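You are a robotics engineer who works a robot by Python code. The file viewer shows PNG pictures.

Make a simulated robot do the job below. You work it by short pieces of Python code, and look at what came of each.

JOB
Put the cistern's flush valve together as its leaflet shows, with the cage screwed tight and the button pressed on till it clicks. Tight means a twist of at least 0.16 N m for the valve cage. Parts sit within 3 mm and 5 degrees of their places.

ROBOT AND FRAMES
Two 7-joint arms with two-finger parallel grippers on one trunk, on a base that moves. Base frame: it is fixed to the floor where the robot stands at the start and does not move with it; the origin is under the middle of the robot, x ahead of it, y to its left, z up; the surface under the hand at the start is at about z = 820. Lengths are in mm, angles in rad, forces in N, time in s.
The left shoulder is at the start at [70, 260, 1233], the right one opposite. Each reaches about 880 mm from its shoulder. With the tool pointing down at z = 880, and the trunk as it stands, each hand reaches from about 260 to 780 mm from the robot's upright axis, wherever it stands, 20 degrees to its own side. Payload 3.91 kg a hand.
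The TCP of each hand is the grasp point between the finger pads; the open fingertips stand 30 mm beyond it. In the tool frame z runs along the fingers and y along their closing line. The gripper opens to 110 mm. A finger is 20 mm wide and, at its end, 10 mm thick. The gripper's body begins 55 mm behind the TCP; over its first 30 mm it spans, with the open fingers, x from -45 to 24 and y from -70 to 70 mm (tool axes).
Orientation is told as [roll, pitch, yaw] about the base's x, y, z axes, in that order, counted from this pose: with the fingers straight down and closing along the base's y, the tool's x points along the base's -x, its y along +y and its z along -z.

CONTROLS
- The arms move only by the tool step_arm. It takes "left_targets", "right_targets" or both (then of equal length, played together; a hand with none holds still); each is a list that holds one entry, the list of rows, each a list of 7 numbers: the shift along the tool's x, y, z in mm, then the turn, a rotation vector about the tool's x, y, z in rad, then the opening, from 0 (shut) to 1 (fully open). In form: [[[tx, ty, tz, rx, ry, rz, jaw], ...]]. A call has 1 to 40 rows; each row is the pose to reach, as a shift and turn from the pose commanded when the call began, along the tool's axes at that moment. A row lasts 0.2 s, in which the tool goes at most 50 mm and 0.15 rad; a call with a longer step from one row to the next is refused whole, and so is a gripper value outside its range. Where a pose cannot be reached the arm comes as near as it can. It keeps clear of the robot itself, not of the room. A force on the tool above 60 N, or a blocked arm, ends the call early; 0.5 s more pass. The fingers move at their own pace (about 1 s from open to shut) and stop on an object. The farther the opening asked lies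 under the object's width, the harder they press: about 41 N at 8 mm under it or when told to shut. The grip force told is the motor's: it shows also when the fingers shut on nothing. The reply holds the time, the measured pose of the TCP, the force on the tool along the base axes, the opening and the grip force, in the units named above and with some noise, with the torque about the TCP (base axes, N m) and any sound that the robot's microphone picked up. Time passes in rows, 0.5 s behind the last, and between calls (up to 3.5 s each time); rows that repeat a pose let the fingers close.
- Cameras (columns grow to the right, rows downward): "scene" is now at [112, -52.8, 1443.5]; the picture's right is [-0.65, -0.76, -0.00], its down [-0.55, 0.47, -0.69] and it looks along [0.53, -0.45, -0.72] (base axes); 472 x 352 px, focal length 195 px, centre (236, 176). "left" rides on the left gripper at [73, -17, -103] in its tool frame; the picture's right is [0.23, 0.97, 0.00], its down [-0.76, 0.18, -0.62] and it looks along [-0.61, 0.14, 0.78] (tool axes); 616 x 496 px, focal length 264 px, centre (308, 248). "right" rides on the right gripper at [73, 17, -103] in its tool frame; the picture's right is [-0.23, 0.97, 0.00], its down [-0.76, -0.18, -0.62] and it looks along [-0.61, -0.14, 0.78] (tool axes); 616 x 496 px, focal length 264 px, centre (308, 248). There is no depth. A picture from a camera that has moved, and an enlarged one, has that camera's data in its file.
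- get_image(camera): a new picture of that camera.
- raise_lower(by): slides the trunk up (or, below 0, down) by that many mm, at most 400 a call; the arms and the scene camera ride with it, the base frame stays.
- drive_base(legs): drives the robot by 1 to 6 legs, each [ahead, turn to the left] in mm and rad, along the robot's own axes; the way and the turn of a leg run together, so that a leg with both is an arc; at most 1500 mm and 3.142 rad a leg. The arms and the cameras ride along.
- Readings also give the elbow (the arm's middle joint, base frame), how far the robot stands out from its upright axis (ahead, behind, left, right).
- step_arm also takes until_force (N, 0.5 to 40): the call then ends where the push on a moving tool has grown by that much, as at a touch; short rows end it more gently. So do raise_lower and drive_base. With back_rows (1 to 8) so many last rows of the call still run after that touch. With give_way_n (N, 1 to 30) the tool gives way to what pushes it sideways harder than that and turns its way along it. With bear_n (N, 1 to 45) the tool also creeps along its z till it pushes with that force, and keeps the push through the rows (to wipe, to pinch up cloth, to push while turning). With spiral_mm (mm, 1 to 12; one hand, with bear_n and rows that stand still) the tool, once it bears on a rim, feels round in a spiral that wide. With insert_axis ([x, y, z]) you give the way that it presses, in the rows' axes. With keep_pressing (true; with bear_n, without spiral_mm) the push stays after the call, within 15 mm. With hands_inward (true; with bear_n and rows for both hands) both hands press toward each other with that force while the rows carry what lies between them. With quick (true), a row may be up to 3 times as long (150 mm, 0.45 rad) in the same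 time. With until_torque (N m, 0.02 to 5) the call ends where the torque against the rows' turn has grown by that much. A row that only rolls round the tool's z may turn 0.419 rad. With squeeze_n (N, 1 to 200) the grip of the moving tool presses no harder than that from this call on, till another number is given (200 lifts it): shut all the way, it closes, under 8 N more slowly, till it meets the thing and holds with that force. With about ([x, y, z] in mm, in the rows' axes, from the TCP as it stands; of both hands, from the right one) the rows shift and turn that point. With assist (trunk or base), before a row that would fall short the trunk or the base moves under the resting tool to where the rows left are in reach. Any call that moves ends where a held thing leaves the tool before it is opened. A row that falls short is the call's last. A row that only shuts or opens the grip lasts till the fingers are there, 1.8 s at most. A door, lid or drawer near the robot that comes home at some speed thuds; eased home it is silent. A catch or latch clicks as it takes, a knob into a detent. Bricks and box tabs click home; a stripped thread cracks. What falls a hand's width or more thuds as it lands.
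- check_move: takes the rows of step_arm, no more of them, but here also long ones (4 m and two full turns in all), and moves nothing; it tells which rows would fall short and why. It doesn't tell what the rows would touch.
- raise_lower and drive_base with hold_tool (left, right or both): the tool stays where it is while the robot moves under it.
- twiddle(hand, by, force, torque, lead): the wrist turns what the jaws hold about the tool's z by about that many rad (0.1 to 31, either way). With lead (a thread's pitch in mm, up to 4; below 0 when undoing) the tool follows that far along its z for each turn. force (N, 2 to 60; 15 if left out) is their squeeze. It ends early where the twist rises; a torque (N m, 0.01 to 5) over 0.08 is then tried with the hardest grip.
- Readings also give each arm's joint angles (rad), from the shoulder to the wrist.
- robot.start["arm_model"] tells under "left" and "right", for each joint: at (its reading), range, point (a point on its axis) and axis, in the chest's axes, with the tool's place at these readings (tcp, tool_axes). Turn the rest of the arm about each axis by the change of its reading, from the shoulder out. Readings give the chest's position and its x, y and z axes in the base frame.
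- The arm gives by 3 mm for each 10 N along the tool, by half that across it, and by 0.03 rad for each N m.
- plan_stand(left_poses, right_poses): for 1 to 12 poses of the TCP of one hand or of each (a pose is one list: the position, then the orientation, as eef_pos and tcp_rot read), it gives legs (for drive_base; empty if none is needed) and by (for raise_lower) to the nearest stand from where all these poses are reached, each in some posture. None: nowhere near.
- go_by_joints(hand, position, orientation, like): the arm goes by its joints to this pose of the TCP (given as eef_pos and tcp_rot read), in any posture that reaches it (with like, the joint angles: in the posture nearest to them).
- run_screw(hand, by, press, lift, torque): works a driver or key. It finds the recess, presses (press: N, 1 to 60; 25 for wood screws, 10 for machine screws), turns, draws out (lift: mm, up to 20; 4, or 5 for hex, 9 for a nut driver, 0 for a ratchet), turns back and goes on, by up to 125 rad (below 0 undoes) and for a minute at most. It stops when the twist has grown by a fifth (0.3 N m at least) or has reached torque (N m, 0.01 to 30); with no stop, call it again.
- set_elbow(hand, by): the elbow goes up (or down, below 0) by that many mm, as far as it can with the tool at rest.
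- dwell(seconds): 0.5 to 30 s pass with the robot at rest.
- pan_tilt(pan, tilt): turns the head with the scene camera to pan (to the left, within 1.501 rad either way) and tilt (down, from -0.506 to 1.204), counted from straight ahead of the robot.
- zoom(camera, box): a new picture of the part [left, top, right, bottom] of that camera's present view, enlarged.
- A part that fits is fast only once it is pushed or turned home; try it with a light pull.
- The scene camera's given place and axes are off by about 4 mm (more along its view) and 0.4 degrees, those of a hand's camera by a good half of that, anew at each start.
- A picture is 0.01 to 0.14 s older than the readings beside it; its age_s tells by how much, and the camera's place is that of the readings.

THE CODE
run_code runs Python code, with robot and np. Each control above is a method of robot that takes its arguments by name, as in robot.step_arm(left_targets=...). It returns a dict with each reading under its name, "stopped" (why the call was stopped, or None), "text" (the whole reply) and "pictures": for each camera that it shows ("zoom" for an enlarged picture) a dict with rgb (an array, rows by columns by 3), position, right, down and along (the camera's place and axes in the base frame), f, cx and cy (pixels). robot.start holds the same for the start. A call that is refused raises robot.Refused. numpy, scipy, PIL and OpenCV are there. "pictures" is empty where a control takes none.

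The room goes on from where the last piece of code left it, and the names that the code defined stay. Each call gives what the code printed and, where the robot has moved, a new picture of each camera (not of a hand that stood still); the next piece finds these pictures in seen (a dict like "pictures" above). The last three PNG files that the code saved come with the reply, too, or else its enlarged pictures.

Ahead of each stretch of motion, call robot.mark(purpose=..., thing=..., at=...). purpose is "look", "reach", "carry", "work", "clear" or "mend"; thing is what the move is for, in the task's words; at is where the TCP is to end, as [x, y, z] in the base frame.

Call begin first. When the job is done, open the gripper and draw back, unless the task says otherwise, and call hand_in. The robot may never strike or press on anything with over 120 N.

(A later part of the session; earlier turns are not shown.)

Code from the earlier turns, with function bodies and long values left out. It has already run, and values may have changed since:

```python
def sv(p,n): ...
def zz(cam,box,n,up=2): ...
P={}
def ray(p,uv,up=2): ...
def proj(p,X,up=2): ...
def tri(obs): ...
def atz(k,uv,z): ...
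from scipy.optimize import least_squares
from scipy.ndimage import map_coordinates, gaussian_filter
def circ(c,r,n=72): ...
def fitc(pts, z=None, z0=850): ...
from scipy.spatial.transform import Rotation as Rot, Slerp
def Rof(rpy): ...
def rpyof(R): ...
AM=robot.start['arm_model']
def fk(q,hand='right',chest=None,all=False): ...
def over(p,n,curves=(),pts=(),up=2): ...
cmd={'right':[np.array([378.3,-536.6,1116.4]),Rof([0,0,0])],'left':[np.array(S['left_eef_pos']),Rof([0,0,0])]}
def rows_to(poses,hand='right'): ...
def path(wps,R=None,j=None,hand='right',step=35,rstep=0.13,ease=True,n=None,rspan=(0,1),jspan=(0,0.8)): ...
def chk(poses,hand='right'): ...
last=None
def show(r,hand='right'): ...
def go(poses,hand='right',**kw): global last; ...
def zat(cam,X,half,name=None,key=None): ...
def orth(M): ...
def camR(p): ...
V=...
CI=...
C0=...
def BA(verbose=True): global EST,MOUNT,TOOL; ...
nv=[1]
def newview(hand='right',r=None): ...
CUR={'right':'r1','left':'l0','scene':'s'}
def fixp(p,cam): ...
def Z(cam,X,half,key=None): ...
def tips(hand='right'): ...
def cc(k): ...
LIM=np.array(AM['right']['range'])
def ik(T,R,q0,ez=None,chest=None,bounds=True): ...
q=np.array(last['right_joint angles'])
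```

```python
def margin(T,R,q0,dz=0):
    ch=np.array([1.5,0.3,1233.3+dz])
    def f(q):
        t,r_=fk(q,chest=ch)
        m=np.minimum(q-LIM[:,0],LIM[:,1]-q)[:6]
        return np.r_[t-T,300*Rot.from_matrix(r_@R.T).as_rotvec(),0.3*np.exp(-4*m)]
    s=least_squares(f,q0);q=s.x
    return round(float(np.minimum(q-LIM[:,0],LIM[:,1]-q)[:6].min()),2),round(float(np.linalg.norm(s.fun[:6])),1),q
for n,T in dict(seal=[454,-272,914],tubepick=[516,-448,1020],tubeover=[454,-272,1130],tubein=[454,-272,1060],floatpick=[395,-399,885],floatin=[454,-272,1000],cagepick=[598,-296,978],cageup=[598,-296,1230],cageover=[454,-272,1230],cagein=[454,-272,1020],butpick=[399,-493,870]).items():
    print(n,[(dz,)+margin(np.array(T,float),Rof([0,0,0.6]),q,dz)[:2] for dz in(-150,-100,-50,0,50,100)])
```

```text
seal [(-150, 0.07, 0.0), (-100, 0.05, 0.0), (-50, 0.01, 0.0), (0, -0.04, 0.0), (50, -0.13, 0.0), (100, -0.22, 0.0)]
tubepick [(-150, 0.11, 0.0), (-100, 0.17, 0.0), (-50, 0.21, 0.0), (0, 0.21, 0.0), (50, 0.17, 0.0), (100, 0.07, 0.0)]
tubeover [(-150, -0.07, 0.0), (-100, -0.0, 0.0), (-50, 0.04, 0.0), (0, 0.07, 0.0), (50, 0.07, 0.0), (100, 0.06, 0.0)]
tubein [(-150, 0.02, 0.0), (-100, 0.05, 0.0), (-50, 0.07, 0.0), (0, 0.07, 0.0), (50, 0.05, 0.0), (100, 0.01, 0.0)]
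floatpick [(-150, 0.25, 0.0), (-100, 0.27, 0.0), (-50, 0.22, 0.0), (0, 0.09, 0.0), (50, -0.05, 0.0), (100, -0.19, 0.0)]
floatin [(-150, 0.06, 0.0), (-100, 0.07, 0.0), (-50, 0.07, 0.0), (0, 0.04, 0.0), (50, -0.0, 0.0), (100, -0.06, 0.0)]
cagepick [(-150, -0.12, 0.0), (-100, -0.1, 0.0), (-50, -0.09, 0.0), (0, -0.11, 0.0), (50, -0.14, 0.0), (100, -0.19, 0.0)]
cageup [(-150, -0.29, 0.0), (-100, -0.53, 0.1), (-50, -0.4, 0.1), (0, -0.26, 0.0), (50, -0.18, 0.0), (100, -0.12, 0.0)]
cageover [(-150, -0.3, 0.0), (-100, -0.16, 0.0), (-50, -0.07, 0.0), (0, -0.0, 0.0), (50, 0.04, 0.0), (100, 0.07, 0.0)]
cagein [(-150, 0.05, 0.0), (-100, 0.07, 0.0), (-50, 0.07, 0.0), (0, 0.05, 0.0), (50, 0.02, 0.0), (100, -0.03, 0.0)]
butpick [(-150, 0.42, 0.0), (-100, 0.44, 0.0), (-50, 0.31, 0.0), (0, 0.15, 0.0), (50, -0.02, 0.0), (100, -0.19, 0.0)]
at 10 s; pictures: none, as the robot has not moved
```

```python
KP=dict(seal=[454,-272,914],tubepick=[516,-448,1020],tubeover=[454,-272,1130],tubein=[454,-272,1060],floatpick=[395,-399,885],floatin=[454,-272,1000],cagepick=[598,-296,978],cageup=[560,-290,1230],cageover=[454,-272,1230],cagein=[454,-272,1020],butpick=[399,-493,870])
qb=np.array([2.0,0.57,-2.37,2.09,-0.92,0.05,2.3])
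for n,T in KP.items():
    print(n,[(dz,)+margin(np.array(T,float),Rof([0,0,0.6]),qb,dz)[:2] for dz in(-100,-50,0,50,100)],margin(np.array(T,float),Rof([0,0,0.6]),qb,0)[2])
for a in (0.25,0.4):
  print('turn',a)
  for n,T in KP.items():
    T2=Rot.from_euler('z',-a).apply(T)
    print(n,[(dz,)+margin(T2,Rof([0,0,0.6]),q,dz)[:2] for dz in(-100,-50,0,50)],margin(T2,Rof([0,0,0.6]),q,0)[2])
print(robot.check_move(right_targets=[[[0,0,26,0,0,0,0]]])['text'])
```

```text
seal [(-100, 0.35, 0.0), (-50, 0.36, 0.0), (0, 0.38, 0.0), (50, 0.4, 0.0), (100, 0.43, 0.0)] [ 1.8   0.65 -2.16  2.06 -1.09 -0.04  2.32]
tubepick [(-100, 0.14, 0.0), (-50, 0.18, 0.0), (0, 0.22, 0.0), (50, 0.27, 0.0), (100, 0.32, 0.0)] [ 2.11  0.89 -2.3   1.68 -1.24  0.29  1.7 ]
tubeover [(-100, 0.26, 0.0), (-50, 0.3, 0.0), (0, 0.32, 0.0), (50, 0.34, 0.0), (100, 0.35, 0.0)] [ 2.39  0.62 -2.22  2.1  -1.14  0.5   2.35]
tubein [(-100, 0.31, 0.0), (-50, 0.33, 0.0), (0, 0.34, 0.0), (50, 0.35, 0.0), (100, 0.36, 0.0)] [ 2.21  0.64 -2.2   2.14 -1.12  0.31  2.38]
floatpick [(-100, 0.23, 0.0), (-50, 0.27, 0.0), (0, 0.32, 0.0), (50, 0.39, 0.0), (100, 0.46, 0.0)] [ 1.74  1.06 -2.17  2.13 -1.14 -0.16  1.98]
floatin [(-100, 0.33, 0.0), (-50, 0.35, 0.0), (0, 0.36, 0.0), (50, 0.37, 0.0), (100, 0.38, 0.0)] [ 2.05  0.65 -2.19  2.13 -1.11  0.16  2.38]
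cagepick [(-100, 0.29, 0.0), (-50, 0.31, 0.0), (0, 0.34, 0.0), (50, 0.37, 0.0), (100, 0.39, 0.0)] [ 1.89  0.49 -2.21  1.46 -1.12  0.34  1.92]
cageup [(-100, -0.09, 0.0), (-50, 0.09, 0.0), (0, 0.18, 0.0), (50, 0.24, 0.0), (100, 0.28, 0.0)] [ 2.45  0.37 -2.39  1.47 -1.27  0.83  1.85]
cageover [(-100, 0.15, 0.0), (-50, 0.22, 0.0), (0, 0.26, 0.0), (50, 0.3, 0.0), (100, 0.32, 0.0)] [ 2.61  0.54 -2.27  1.96 -1.2   0.77  2.22]
cagein [(-100, 0.33, 0.0), (-50, 0.34, 0.0), (0, 0.35, 0.0), (50, 0.36, 0.0), (100, 0.38, 0.0)] [ 2.1   0.65 -2.19  2.14 -1.11  0.21  2.38]
butpick [(-100, 0.15, 0.0), (-50, 0.23, 0.0), (0, 0.32, 0.0), (50, 0.42, 0.0), (100, 0.51, 0.0)] [ 1.7   1.24 -2.13  1.91 -1.14 -0.1   1.61]
turn 0.25
seal [(-100, 0.14, 0.0), (-50, 0.17, 0.0), (0, 0.15, 0.0), (50, 0.01, 0.0)] [-1.01  2.35  0.37  2.28 -0.73 -0.14  2.16]
tubepick [(-100, 0.32, 0.0), (-50, 0.39, 0.0), (0, 0.45, 0.0), (50, 0.5, 0.0)] [-0.41  2.12 -0.01  1.92 -0.96  0.31  1.53]
tubeover [(-100, 0.17, 0.0), (-50, 0.23, 0.0), (0, 0.18, 0.0), (50, 0.14, 0.0)] [-0.4   2.29  0.56  2.33 -1.12  0.49  2.19]
tubein [(-100, 0.21, 0.0), (-50, 0.16, 0.0), (0, 0.14, 0.0), (50, 0.14, 0.0)] [-0.59  2.25  0.55  2.38 -1.05  0.26  2.22]
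floatpick [(-100, 0.11, 0.0), (-50, 0.01, 0.0), (0, 0.2, 0.0), (50, 0.17, 0.0)] [ 1.69  1.51 -2.07  2.28 -1.27 -0.24  1.7 ]
floatin [(-100, 0.15, 0.0), (-50, 0.14, 0.0), (0, 0.15, 0.0), (50, 0.19, 0.0)] [-0.77  2.26  0.52  2.37 -0.98  0.08  2.21]
cagepick [(-100, 0.21, 0.0), (-50, 0.22, 0.0), (0, 0.19, 0.0), (50, 0.1, 0.0)] [-0.96  2.37  0.5   1.78 -0.89  0.3   1.85]
cageup [(-100, -0.12, 0.0), (-50, -0.01, 0.0), (0, 0.08, 0.0), (50, 0.15, 0.0)] [-0.43  2.48  0.52  1.75 -1.27  0.77  1.71]
cageover [(-100, -0.01, 0.0), (-50, 0.09, 0.0), (0, 0.17, 0.0), (50, 0.23, 0.0)] [-0.19  2.39  0.57  2.18 -1.21  0.78  2.05]
cagein [(-100, 0.17, 0.0), (-50, 0.14, 0.0), (0, 0.14, 0.0), (50, 0.17, 0.0)] [-0.71  2.25  0.53  2.37 -1.01  0.14  2.22]
butpick [(-100, 0.35, 0.0), (-50, 0.39, 0.0), (0, 0.46, 0.0), (50, 0.56, 0.0)] [-0.21  1.83 -0.57  2.05 -0.76 -0.09  1.36]
turn 0.4
seal [(-100, 0.04, 0.0), (-50, 0.07, 0.0), (0, 0.13, 0.0), (50, 0.12, 0.0)] [-0.84  2.15  0.15  2.38 -0.76 -0.22  1.98]
tubepick [(-100, 0.33, 0.0), (-50, 0.4, 0.0), (0, -0.34, 0.0), (50, 0.54, 0.0)] [-1.22  1.5   1.47  1.91 -1.81  0.05  1.23]
tubeover [(-100, 0.21, 0.0), (-50, 0.14, 0.0), (0, 0.07, 0.0), (50, 0.04, 0.0)] [-0.05  2.25  0.16  2.44 -1.06  0.48  2.04]
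tubein [(-100, 0.11, 0.0), (-50, 0.05, 0.0), (0, 0.03, 0.0), (50, 0.04, 0.0)] [-0.24  2.22  0.09  2.48 -0.95  0.23  2.07]
floatpick [(-100, 0.06, 0.0), (-50, 0.11, 0.0), (0, 0.18, 0.0), (50, 0.28, 0.0)] [-0.06  1.9  -0.81  2.33 -0.68 -0.27  1.47]
floatin [(-100, 0.05, 0.0), (-50, 0.03, 0.0), (0, 0.04, 0.0), (50, 0.09, 0.0)] [-0.47  2.18  0.08  2.47 -0.87  0.02  2.05]
cagepick [(-100, 0.33, 0.0), (-50, 0.38, 0.0), (0, 0.39, 0.0), (50, 0.26, 0.0)] [-0.75  2.17  0.29  1.9  -0.91  0.23  1.7 ]
cageup [(-100, -0.05, 0.0), (-50, 0.07, 0.0), (0, 0.16, 0.0), (50, 0.23, 0.0)] [-0.17  2.41  0.22  1.88 -1.23  0.77  1.59]
cageover [(-100, 0.01, 0.0), (-50, 0.12, 0.0), (0, 0.21, 0.0), (50, 0.14, 0.0)] [ 0.1   2.36  0.26  2.28 -1.21  0.8   1.9 ]
cagein [(-100, 0.06, 0.0), (-50, 0.03, 0.0), (0, 0.03, 0.0), (50, 0.07, 0.0)] [-0.39  2.2   0.08  2.48 -0.89  0.08  2.06]
butpick [(-100, -0.26, 0.0), (-50, -0.15, 0.0), (0, -0.03, 0.0), (50, 0.1, 0.0)] [-1.15  1.1   1.02  2.03 -1.5  -0.24  1.  ]
right hand would fall short: row 1 (row 1: joint 1, 2 at its end (1 is at the shoulder); short by 23.0 mm and 0.0 rad; another posture of the arm reaches the last pose; with assist the robot looks for a place from which the rows are in reach)
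at 10 s; pictures: scene
```

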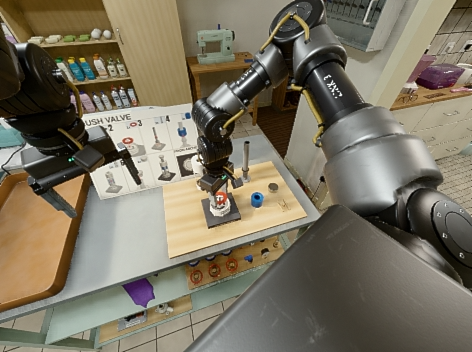

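```python
robot.mark(purpose='carry',thing='seal',at=[454,-271,914])
r=robot.raise_lower(by=-65,hold_tool='right');last=r;show(r);print(r['left_eef_pos'],r['left_tcp_rot'])
CH0=np.array([1.5,0.25,1233.27])
def allviews(r=None):
    r=r or last;newview('right',r);newview('left',r);nv[0]+=1;v='s%d'%nv[0];V[v]=('scene',np.array(r['chest position'])-CH0,np.eye(3));CUR['scene']=v
allviews()
p=Z('right',[454,-272,890],62,'r6');over(p,'a.png',[cc('rim')],tips()+[EST['post']]);print(p['told']-p['position'])
print(fk(r['right_joint angles'],chest=r['chest position'])[0])
for k in ('r2_seal','r3_seal','r4','r5'): print(k,P[k]['told']-P[k]['position'])
print(robot.check_move(right_targets=[[[0,1.5,26,0,0,0,0]]])['text'])
```

```text
t 11.9 stopped None | pos [452.2, -273.0, 939.7] rot [0.001, 0.002, 0.299] F [-0.2, 1.1, -0.1] Tq [0.05, -0.01, -0.04] open 48.4 grip 10.8 q [-1.005, 2.539, 0.826, 2.138, -0.998, 0.185, 2.69] chest [-0.2, 0.5, 1168.0]
[456.3, -14.7, 1097.2] [0.001, 0.001, 0.001]
[ 1.54 -0.54 -0.14]
[ 452.82 -272.53  940.7 ]
r2_seal [ 2.58 -1.48 -2.79]
r3_seal [ 2.75 -3.14 -2.35]
r4 [ 0.35 -1.31 -1.92]
r5 [ 1.54 -0.64 -0.14]
every row is in reach
at 12 s; pictures: scene, left, a.png
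```

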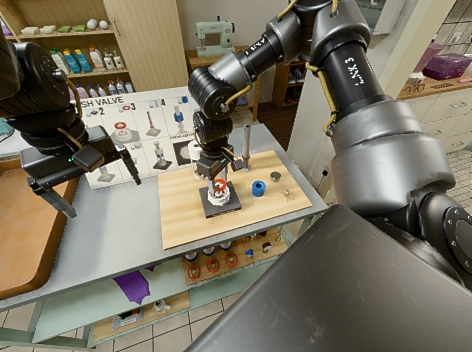

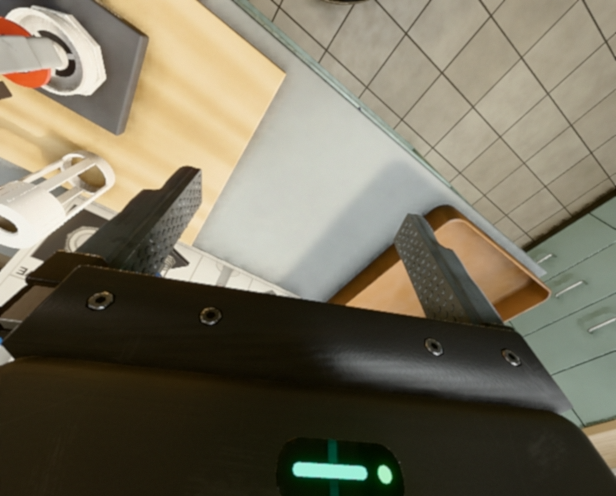

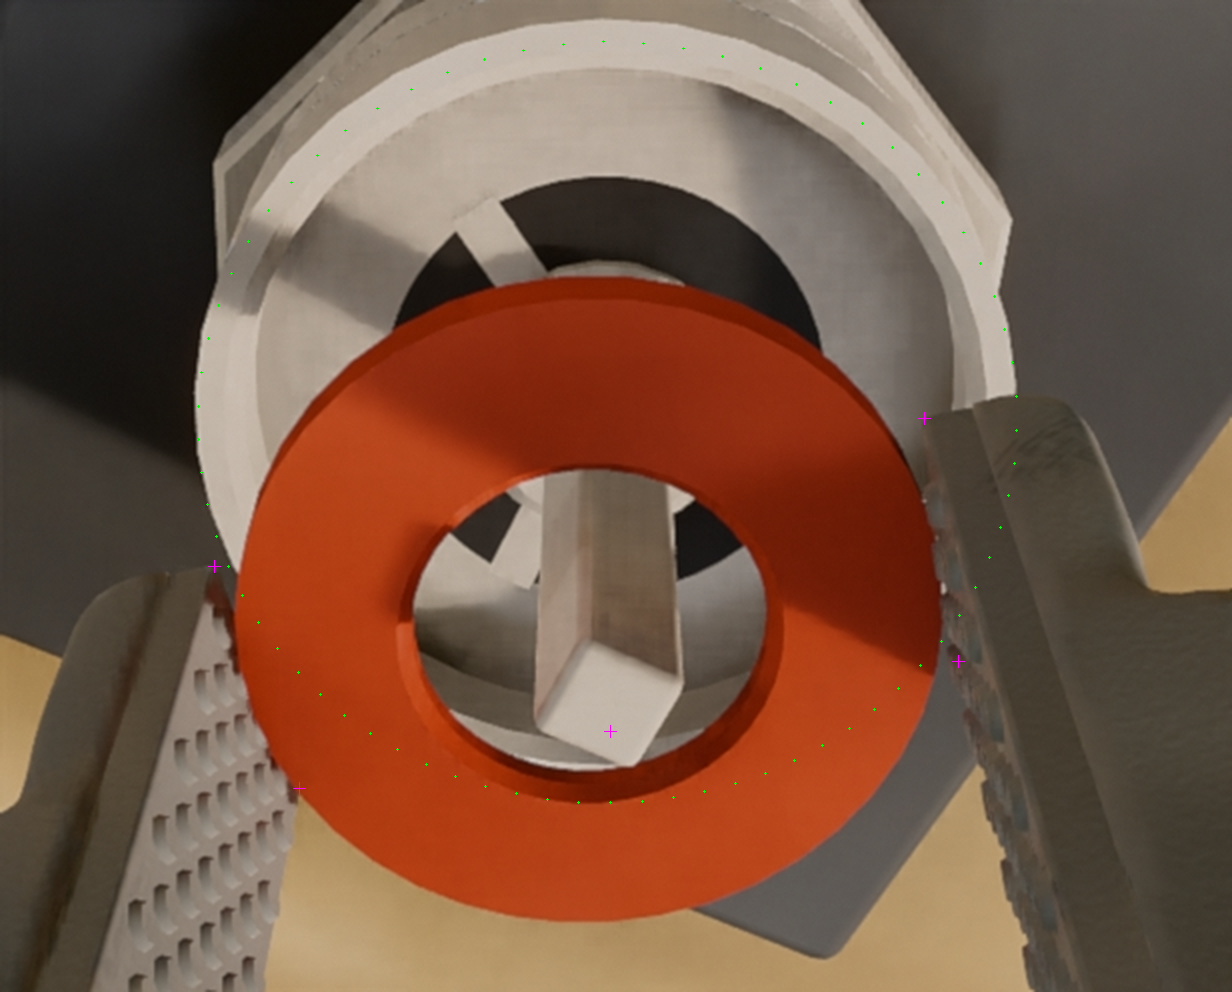

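```python
def edge(p,c,r,n=90,w=10,sel=None,pol=0,chan=None,minG=4):
    """image edge points near the projected circle (2x coords)"""
    im=p['rgb'].astype(float);C=circ(c,r,n);uv=proj(p,C,1);nr=proj(p,circ(c,r+0.5,n),1)-uv;nr/=np.linalg.norm(nr,axis=1)[:,None]
    ims=[gaussian_filter(im[...,k],1.0) for k in range(3)] if chan is None else [gaussian_filter(im@np.array(chan),1.0)]
    s=np.arange(-w,w+.01,.25);out=[];H,W=im.shape[:2]
    for i in range(n):
        q_=uv[i]+s[:,None]*nr[i]
        if q_.min()<2 or q_[:,0].max()>W-2 or q_[:,1].max()>H-2: continue
        if sel and not sel(*(2*uv[i])): continue
        G=np.array([np.gradient(map_coordinates(m,[q_[:,1]-.5,q_[:,0]-.5],order=1),s) for m in ims])
        g=np.linalg.norm(G,axis=0) if pol==0 else pol*G.sum(0)
        g=gaussian_filter(g,2);j=g.argmax()
        if g[j]>minG and 0<j<len(s)-1: out.append(tuple(2*q_[j]))
    return out
def mono(k,pts,r,z0):
    f=lambda q:[np.linalg.norm(atz(k,uv,q[2])[:2]-q[:2])-r for uv in pts]
    c=np.mean([atz(k,uv,z0) for uv in pts],0);s=least_squares(f,c,loss='cauchy',f_scale=0.15);return s.x,round(float(np.median(np.abs(s.fun))),2),len(pts)
rimp=[(195,385),(1016,385),(610,19),(590,772),(225,545),(205,315),(1005,315),(400,72),(820,75)]
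print('rim',mono('r6',rimp,33.48,883))
se=edge(P['r6'],[452.5,-273,914.5],24.7,w=20,chan=[1,-1,0],pol=-1,sel=lambda u,v:v>600)+[(590,299),(400,352),(780,346)]
print('seal',mono('r6',se,24.7,914),fitc({'r6':se},z=914))
print('seal r2',mono('r2_seal',CI['seal']['r2_seal'],24.7,843),TOOL['r2'][0])
print('post',atz('r6',(610,703),922.9),atz('r6',(610,703),922))
```

```text
rim (array([ 452.28, -271.93,  882.23]), 0.06, 9)
seal (array([ 451.77, -273.41,  914.62]), 0.06, 52) (array([ 452.14, -273.38,   24.81]), 0.10071294425432537)
seal r2 (array([ 320.28, -465.76,  843.28]), 0.06, 8) [ 320.39 -465.25  871.37]
post [ 451.35 -271.84  922.9 ] [ 451.91 -271.79  922.  ]
at 12 s; pictures: none, as the robot has not moved
```

```python
cmd['right']=[np.array([453.6,-272.7,940.3]),Rof([0,0,0.3])]
pp=path([[453.9,-271.2,914.0]],step=10);chk(pp)
r=go(pp);allviews()
p=Z('right',[454,-272,884],62,'r7');over(p,'a.png',[cc('rim')],tips()+[EST['post']])
over(Z('scene',[454,-272,890],29,'s7'),'b.png',[cc('rim')],tips())
print(fk(r['right_joint angles'],chest=r['chest position'])[0])
```

```text
every row is in reach
t 13.3 stopped None | pos [453.6, -272.4, 913.1] rot [0.001, 0.002, 0.299] F [0.7, 0.8, -0.1] Tq [-0.02, -0.01, 0.01] open 48.4 grip 9.9 q [-1.066, 2.552, 0.806, 2.124, -0.969, 0.126, 2.684] chest [-0.2, 0.6, 1168.0]
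   right joints allow a turn about the tool's z of : [0.349, -5.585]
[ 452.92 -271.42  914.12]
at 13 s; pictures: scene, right, a.png, b.png
```

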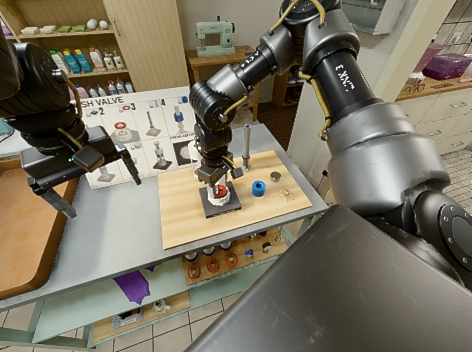

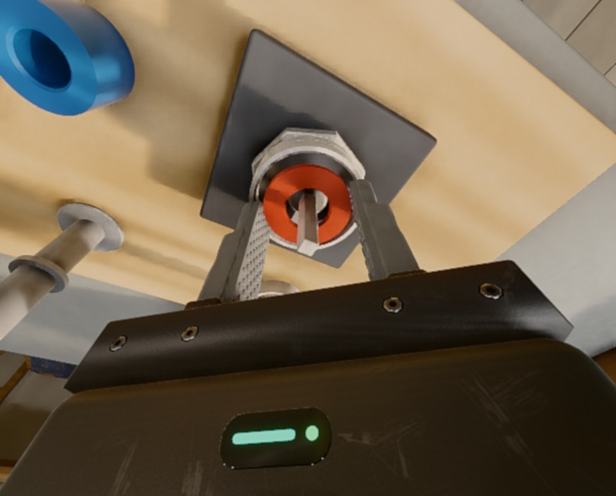

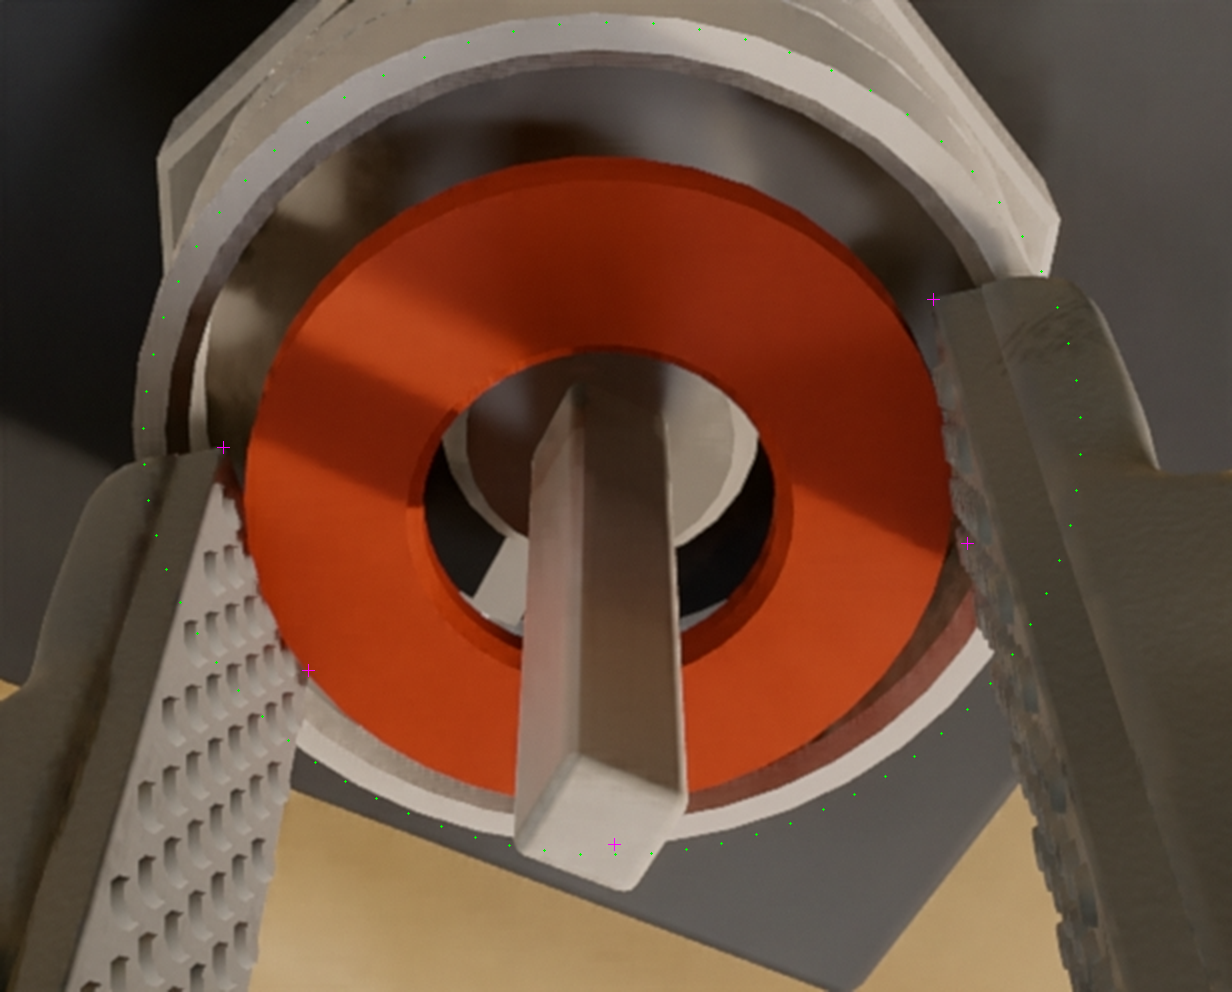

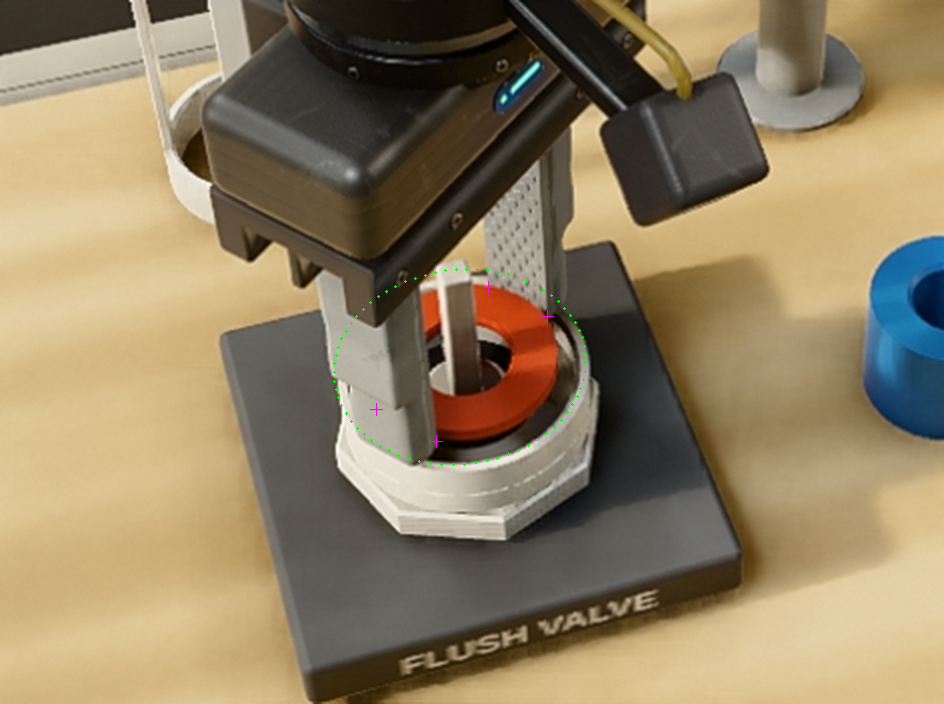

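```python
rimp=[(133,430),(150,325),(610,14),(400,803),(300,745),(830,797),(980,668),(500,833),(700,834),(400,59),(830,62)]
print('rim',mono('r7',rimp,33.48,883))
se=edge(P['r7'],[453.2,-272.7,888],24.7,w=15,chan=[1,-1,0],pol=-1,sel=lambda u,v:v>450 and not 490<u<720)+[(600,180),(410,233),(790,227)]
print('seal',mono('r7',se,24.7,888))
```

```text
rim (array([ 453.67, -272.49,  881.4 ]), 0.04, 11)
seal (array([ 453.46, -272.77,  887.73]), 0.09, 45)
at 13 s; pictures: none, as the robot has not moved
```

```python
robot.mark(purpose='clear',thing='seal',at=[454,-271,913])
Rs=cmd['right'][1];g=cmd['right'][0]+[0.1,0.25,-1.3]
r=go([(g,Rs,0),(g,Rs,0),(g,Rs,55/110)]);allviews()
p=Z('right',[454,-272,884],62,'r8');over(p,'a.png',[circ([453.7,-271.6,876.8],24.7)])
over(Z('scene',[454,-272,890],29,'s8'),'b.png',[circ([453.7,-271.6,876.8],24.7)])
over(Z('left',[454,-272,880],45,'l8'),'c.png',[circ([453.7,-271.6,876.8],24.7)])
```

```text
t 14.2 stopped None | pos [454.0, -272.5, 911.1] rot [0.002, 0.0, 0.298] F [-0.3, 0.7, -0.3] Tq [0.01, 0.01, 0.01] open 55.4 grip 0.0 q [-1.07, 2.553, 0.806, 2.124, -0.965, 0.122, 2.684] chest [-0.2, 0.5, 1168.0]
   left_mean force : [-0.24, -0.33, -0.03]
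   right_mean force : [0.2, 0.36, -0.05]
   right joints allow a turn about the tool's z of : [0.349, -5.585]
at 14 s; pictures: scene, right, a.png, b.png, c.png
```

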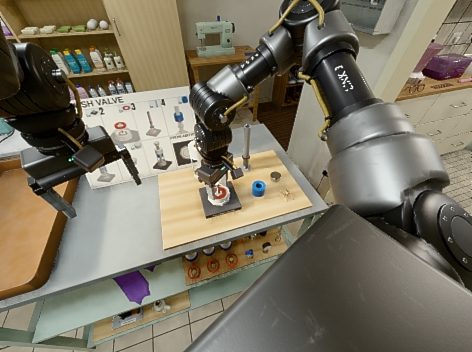

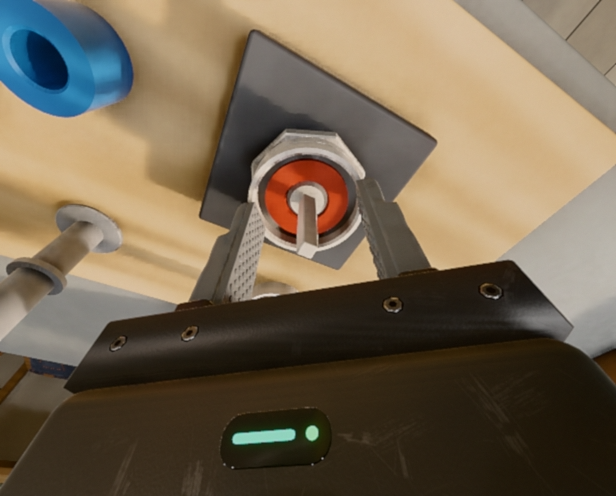

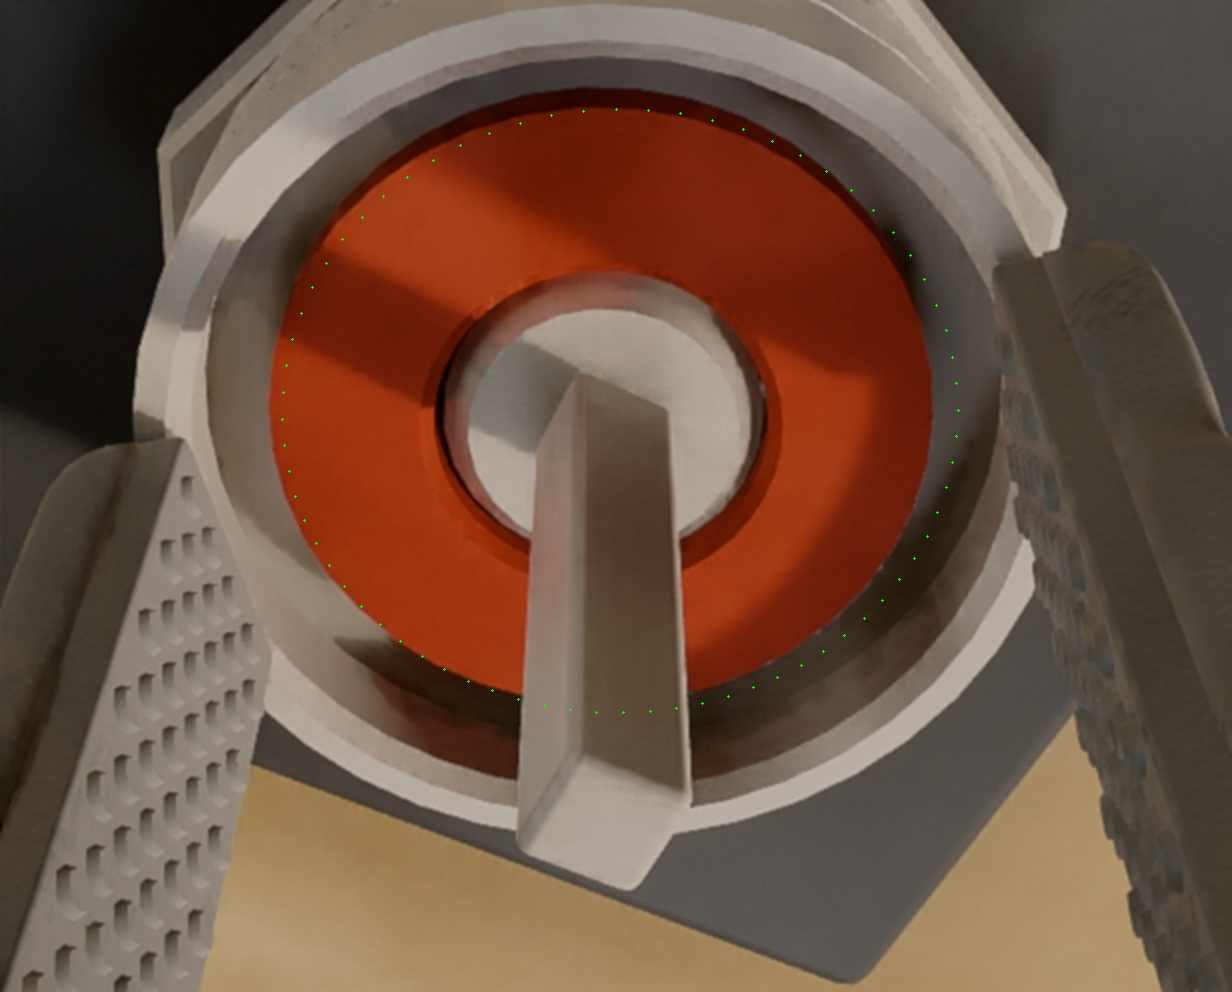

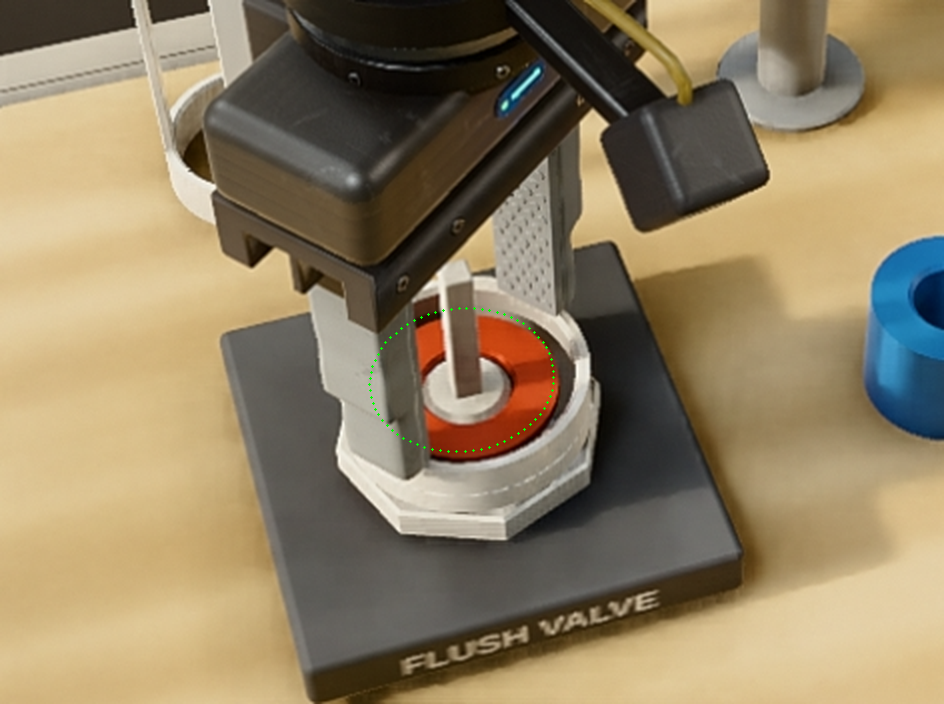

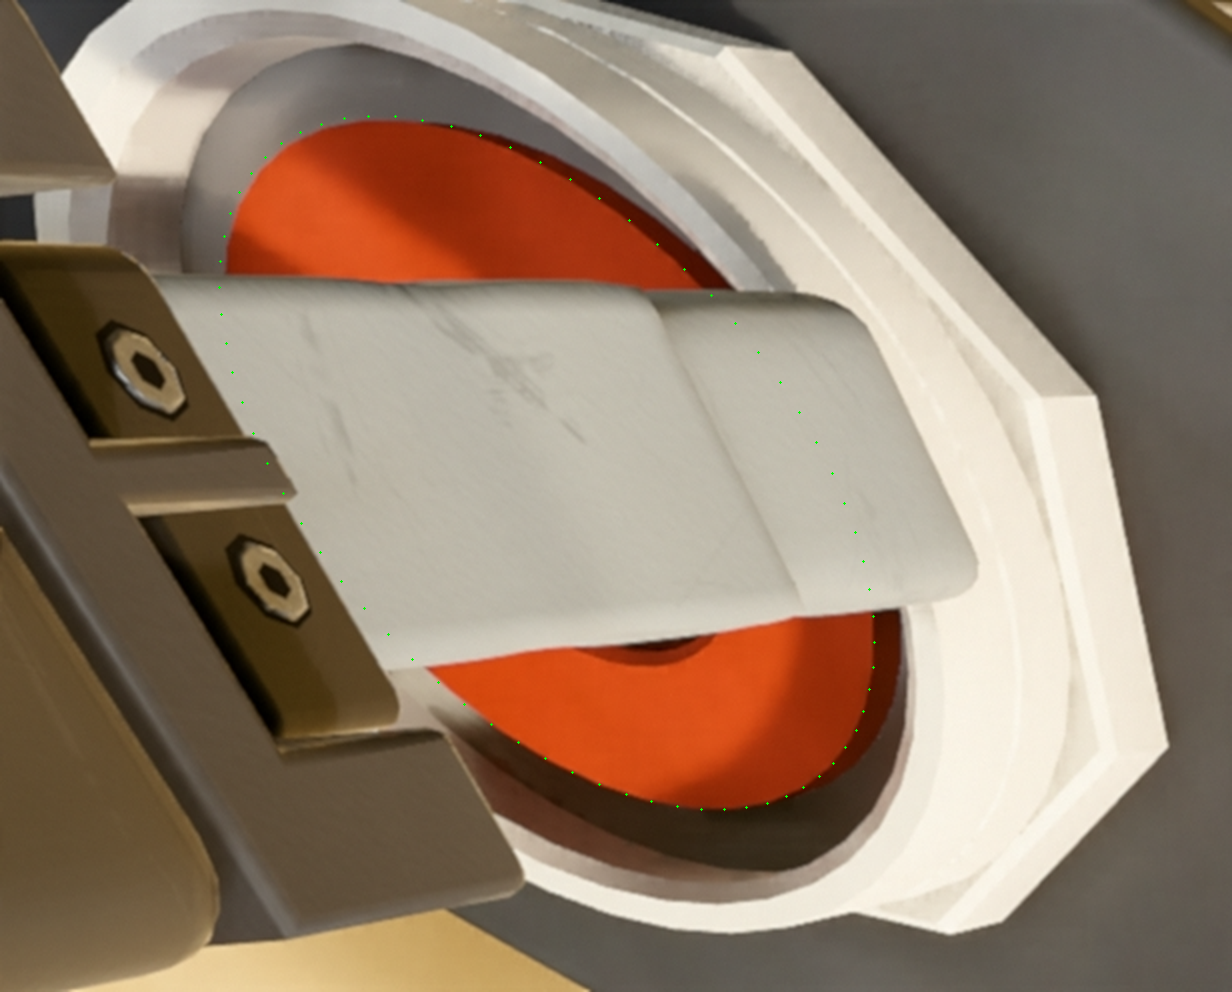

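```python
q=np.array(last['right_joint angles'])
for dzc in (50,150):
  ch=np.array([1.5,0.3,1233+dzc])
  qa=margin(np.array([454,-272,1128.]),Rof([0,0,0.3]),q,dzc)[2]
  for yaw in (0.3,):
    m,e,q1=margin(np.array([516,-448,1110.]),Rof([0,0,yaw]),qb,dzc);print(dzc,qa,q1,m)
    for f in np.linspace(0,1,9):
        T,R,pts=fk(qa+(q1-qa)*f,chest=ch,all=True);print('  ',T,R[:,2],'elbow',pts[3])
p0=robot.start['pictures']['right'];P['r_all']=dict(p0);s0=robot.start['pictures']['scene'];P['s_all']=dict(s0)
for uv in [(165,243),(200,215)]: print('floor',atz('r_all',np.array(uv)*2,0))
for uv in [(310,197),(322,213),(284,160)]: print('floor s',atz('s_all',np.array(uv)*2,0))
print('socket',tri([('r_all',(224,314)),('s_all',(646,358))]))
zz('scene',[280,0,472,150],'a.png');
```

```text
50 [-0.91  2.49  0.99  2.13 -1.17  0.36  2.67] [ 2.21  0.86 -2.34  1.68 -1.28  0.37  1.99] 0.19
   [ 454.  -272.  1127.7] [ 0.  0. -1.] elbow [ 331.8  -468.   1464.36]
   [ 450.48 -424.9  1178.02] [ 0.11 -0.07 -0.99] elbow [ 223.55 -533.71 1497.14]
   [ 402.39 -529.71 1177.79] [ 0.16 -0.01 -0.99] elbow [ 126.1  -586.74 1467.72]
   [ 365.39 -565.73 1124.7 ] [ 0.2   0.16 -0.97] elbow [  72.42 -622.3  1395.06]
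   [ 369.06 -538.06 1057.75] [ 0.19  0.35 -0.92] elbow [  77.95 -637.81 1314.45]
   [ 403.34 -475.47 1015.09] [ 0.11  0.48 -0.87] elbow [ 133.98 -633.4  1263.2 ]
   [ 444.9  -418.86 1008.52] [ 0.01  0.47 -0.88] elbow [ 212.01 -611.65 1265.6 ]
   [ 483.81 -404.36 1036.56] [-0.05  0.3  -0.95] elbow [ 275.87 -576.56 1324.76]
   [ 516.  -448.  1109.7] [ 0.  0. -1.] elbow [ 294.97 -532.22 1423.47]
150 [-1.08  2.54  0.83  2.12 -0.99  0.12  2.68] [ 1.94  0.91 -2.23  1.66 -1.19  0.19  1.99] 0.28
   [ 454.  -272.  1127.7] [ 0.  0. -1.] elbow [ 368.14 -454.61 1517.3 ]
   [ 465.14 -441.74 1191.96] [ 0.12 -0.15 -0.98] elbow [ 268.76 -522.96 1572.25]
   [ 413.58 -561.39 1211.6 ] [ 0.14 -0.16 -0.98] elbow [ 165.94 -578.66 1565.73]
   [ 358.75 -609.04 1169.78] [ 0.15 -0.04 -0.99] elbow [  94.53 -617.32 1507.94]
   [ 343.58 -587.93 1099.13] [ 0.15  0.15 -0.98] elbow [  77.05 -636.49 1427.77]
   [ 369.91 -524.52 1043.65] [ 0.11  0.31 -0.95] elbow [ 114.83 -636.03 1361.52]
   [ 415.81 -458.17 1025.24] [ 0.03  0.36 -0.93] elbow [ 188.29 -617.93 1338.86]
   [ 465.81 -425.91 1045.39] [-0.03  0.25 -0.97] elbow [ 265.39 -585.58 1372.59]
   [ 516.  -448.  1109.7] [ 0.  0. -1.] elbow [ 313.42 -542.7  1455.76]
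floor [ 1025.76 -1541.65     0.  ]
floor [  898.97 -1253.47     0.  ]
floor s [  511.58 -1289.71     0.  ]
floor s [  341.69 -1222.29     0.  ]
floor s [ 1001.94 -1504.02     0.  ]
socket (array([  464.68, -1249.76,   312.56]), [0.6, 0.6])
at 14 s; pictures: a.png
```

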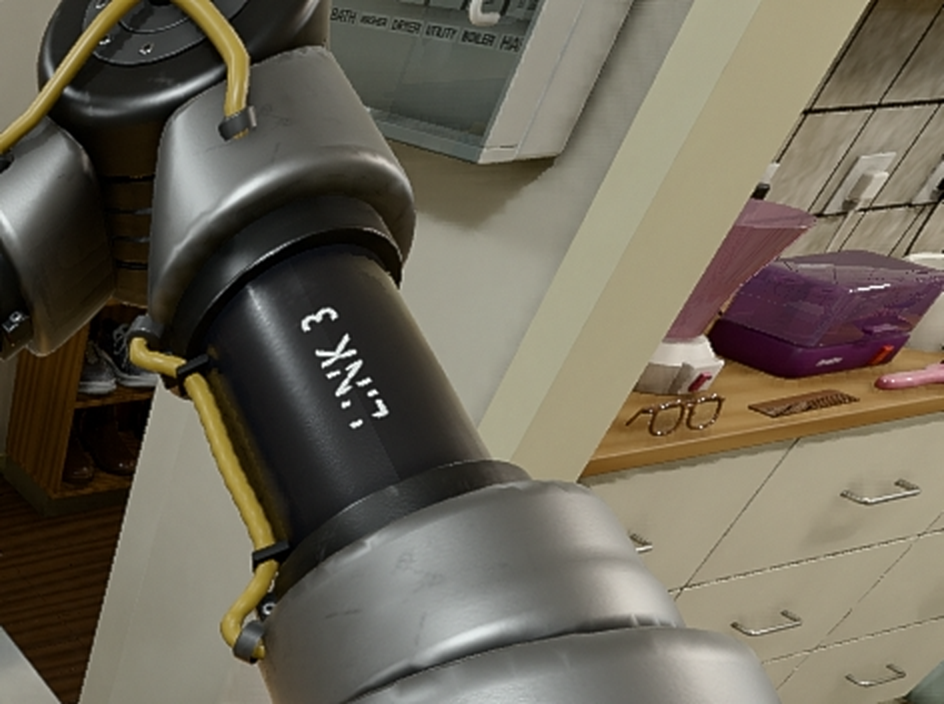

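```python
robot.mark(purpose='clear',thing='seal',at=[454,-271,988])
r=robot.raise_lower(by=75);last=r;show(r)
def here(r=None,hand='right'):
    r=r or last;T,R=fk(r[hand+'_joint angles'],hand,chest=[0,0,0]);A=np.array(r['chest axes']).T
    return 0.5*(A@T+r['chest position']+np.array(r[hand+'_eef_pos']))
print(here(),r['chest axes'])
cmd['right']=[here()+[0.3,0.5,0.4],Rof([0,0,0.3])]
pp=path([[470,-310,1100],[516.3,-448,1105],[516.3,-448,1020]],R=Rof([0,0,1.1]),j=46/110,step=26,rspan=(0,0.75),jspan=(0,0.2))
for p_,_,_ in pp: print(p_)
chk(pp)
```

```text
t 15.7 stopped None | pos [455.1, -271.8, 986.4] rot [0.002, 0.0, 0.298] F [-0.1, -0.1, 0.2] Tq [0.0, 0.04, 0.01] open 55.4 grip 0.1 q [-1.073, 2.553, 0.808, 2.121, -0.969, 0.122, 2.683] chest [0.2, -0.9, 1242.9]
[ 454.33 -272.04  986.48] [[1.0, 0.0, -0.0006], [0.0, 1.0, 0.0003], [0.0006, -0.0003, 1.0]]
[ 456.13 -275.29  997.92]
[ 459.13 -282.8  1020.  ]
[ 462.32 -290.9  1041.84]
[ 466.15 -300.96 1062.72]
[ 471.28 -315.11 1080.69]
[ 477.87 -333.97 1092.9 ]
[ 485.13 -355.21 1099.73]
[ 492.59 -377.32 1102.44]
[ 500.06 -399.6  1102.16]
[ 507.4  -421.47 1097.91]
[ 513.59 -439.92 1085.44]
[ 515.98 -447.05 1063.47]
[ 516.3  -448.   1039.99]
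[ 516.3  -448.   1025.88]
[ 516.3 -448.  1020. ]
every row is in reach
at 16 s; pictures: scene, right, left
```

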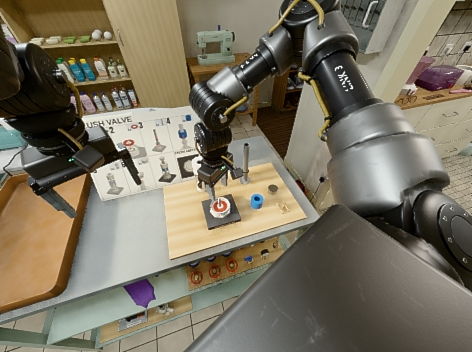

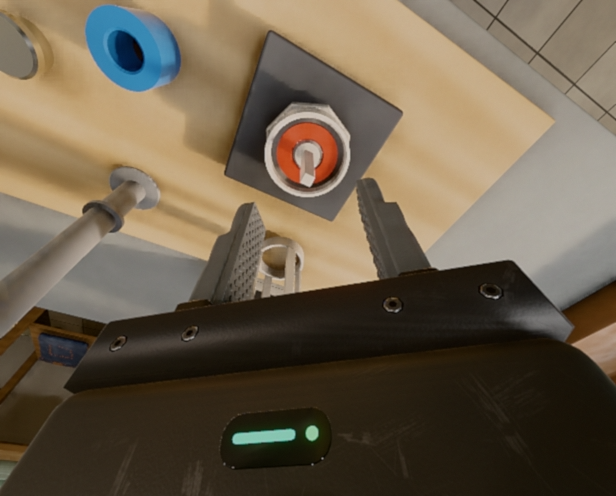

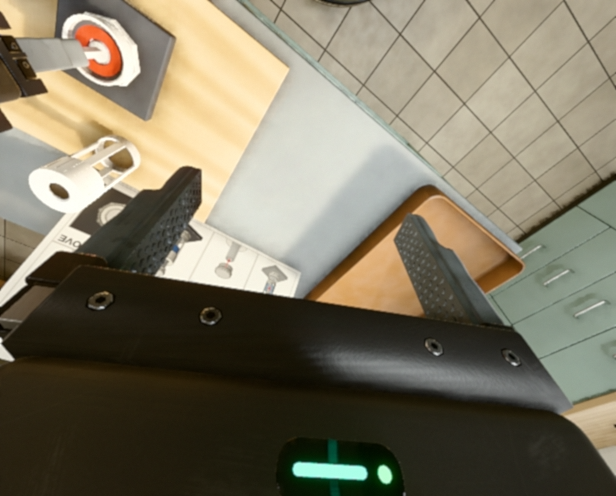

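```python
robot.mark(purpose='reach',thing='overflow tube',at=[516,-448,1020])
r=go(pp)
def newview(hand='right',r=None):
    r=r or last;nv[0]+=1;v=hand[0]+'v'+str(nv[0]);V[v]=(hand,here(r,hand) if hand=='right' else np.array(r[hand+'_eef_pos']),Rof(r[hand+'_tcp_rot']));CUR[hand]=v;return v
allviews();print(here())
p=Z('right',[516,-448,1000],85,'r9');over(p,'a.png',[cc('tubetop'),cc('tubefoot')],tips())
over(Z('scene',[516,-448,1020],29,'s9'),'b.png',[cc('tubetop')],tips())
```

```text
t 19.2 stopped None | pos [515.9, -448.4, 1019.1] rot [0.0, 0.001, 1.1] F [-0.3, -0.7, 0.4] Tq [-0.05, -0.02, 0.01] open 47.1 grip 0.1 q [-0.916, 2.358, 0.538, 1.721, -0.979, 0.365, 1.281] chest [0.9, -0.3, 1244.2]
   right joints allow a turn about the tool's z of : [1.745, -4.363]
[ 515.98 -447.81 1020.13]
at 19 s; pictures: scene, right, a.png, b.png
```

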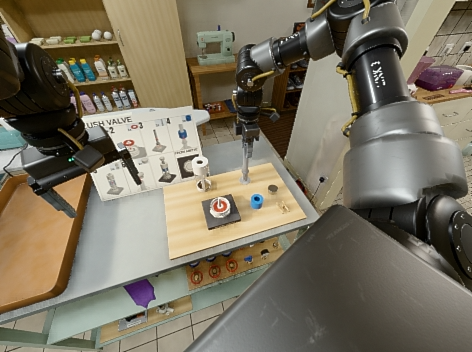

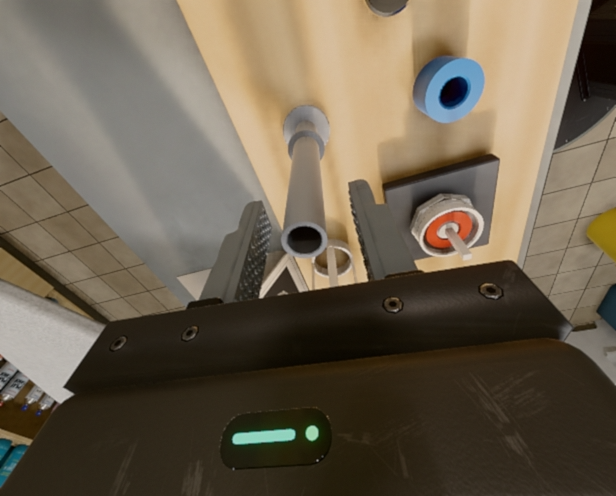

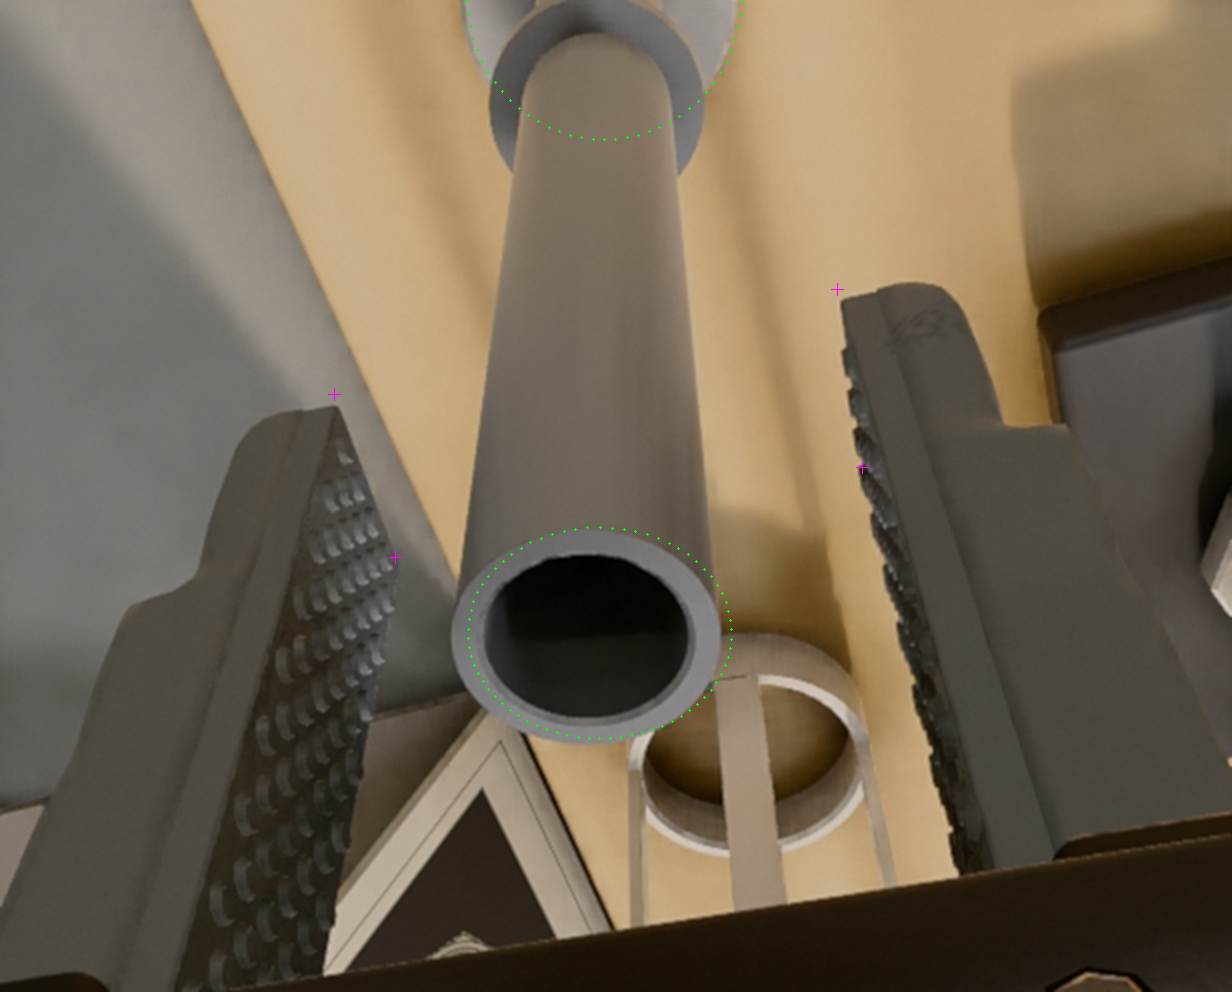

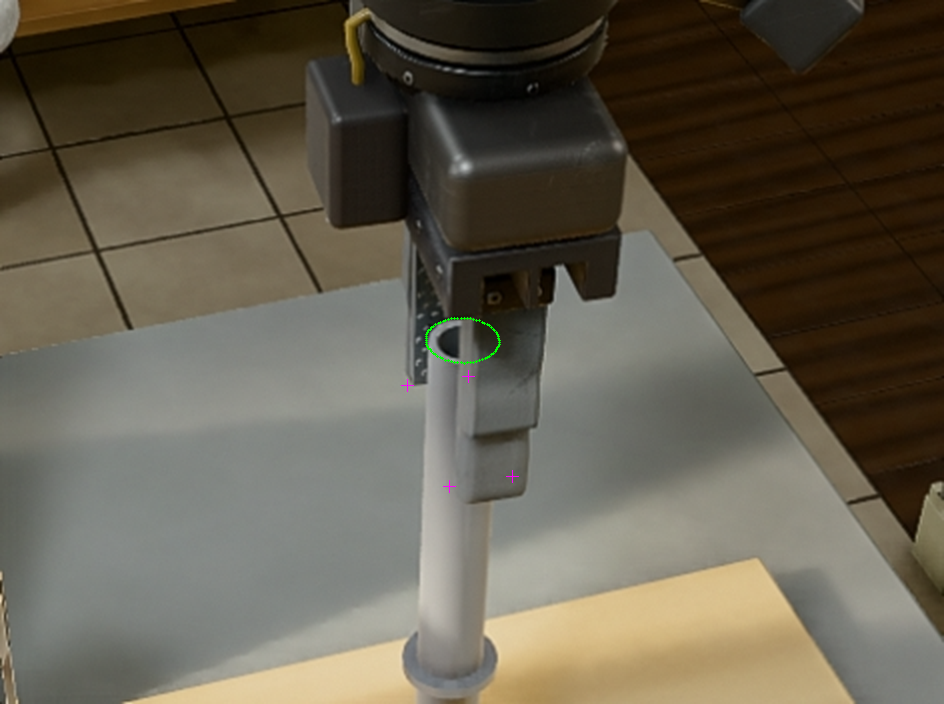

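```python
def tips(hand='right'):
    _,T,R=V[CUR[hand]];w=last[hand+'_opening']/2+1.1
    if CUR[hand] in TOOL: T,R=TOOL[CUR[hand]]
    return [T+R@np.array([x,y,29.8]) for x in(-9.75,9.75) for y in (-w,w)]
CI.pop('held',None)
CI['tubetop']['r9']=[(452,635),(721,638),(588,529),(590,744),(490,562),(685,563),(492,712),(682,712)]
pf=Z('right',[395,-399,860],45,'r9f');pb=Z('right',[454,-272,890],45,'r9b');pt=Z('right',[516,-448,836],42,'r9t')
over(pf,'a.png',[cc('float'),cc('floatfoot')]);over(pb,'b.png',[cc('rim'),circ([453.7,-271.6,876.8],24.7)],[EST['post']]);over(pt,'c.png',[cc('tubefoot')])
```

```text
at 19 s; pictures: a.png, b.png, c.png
```

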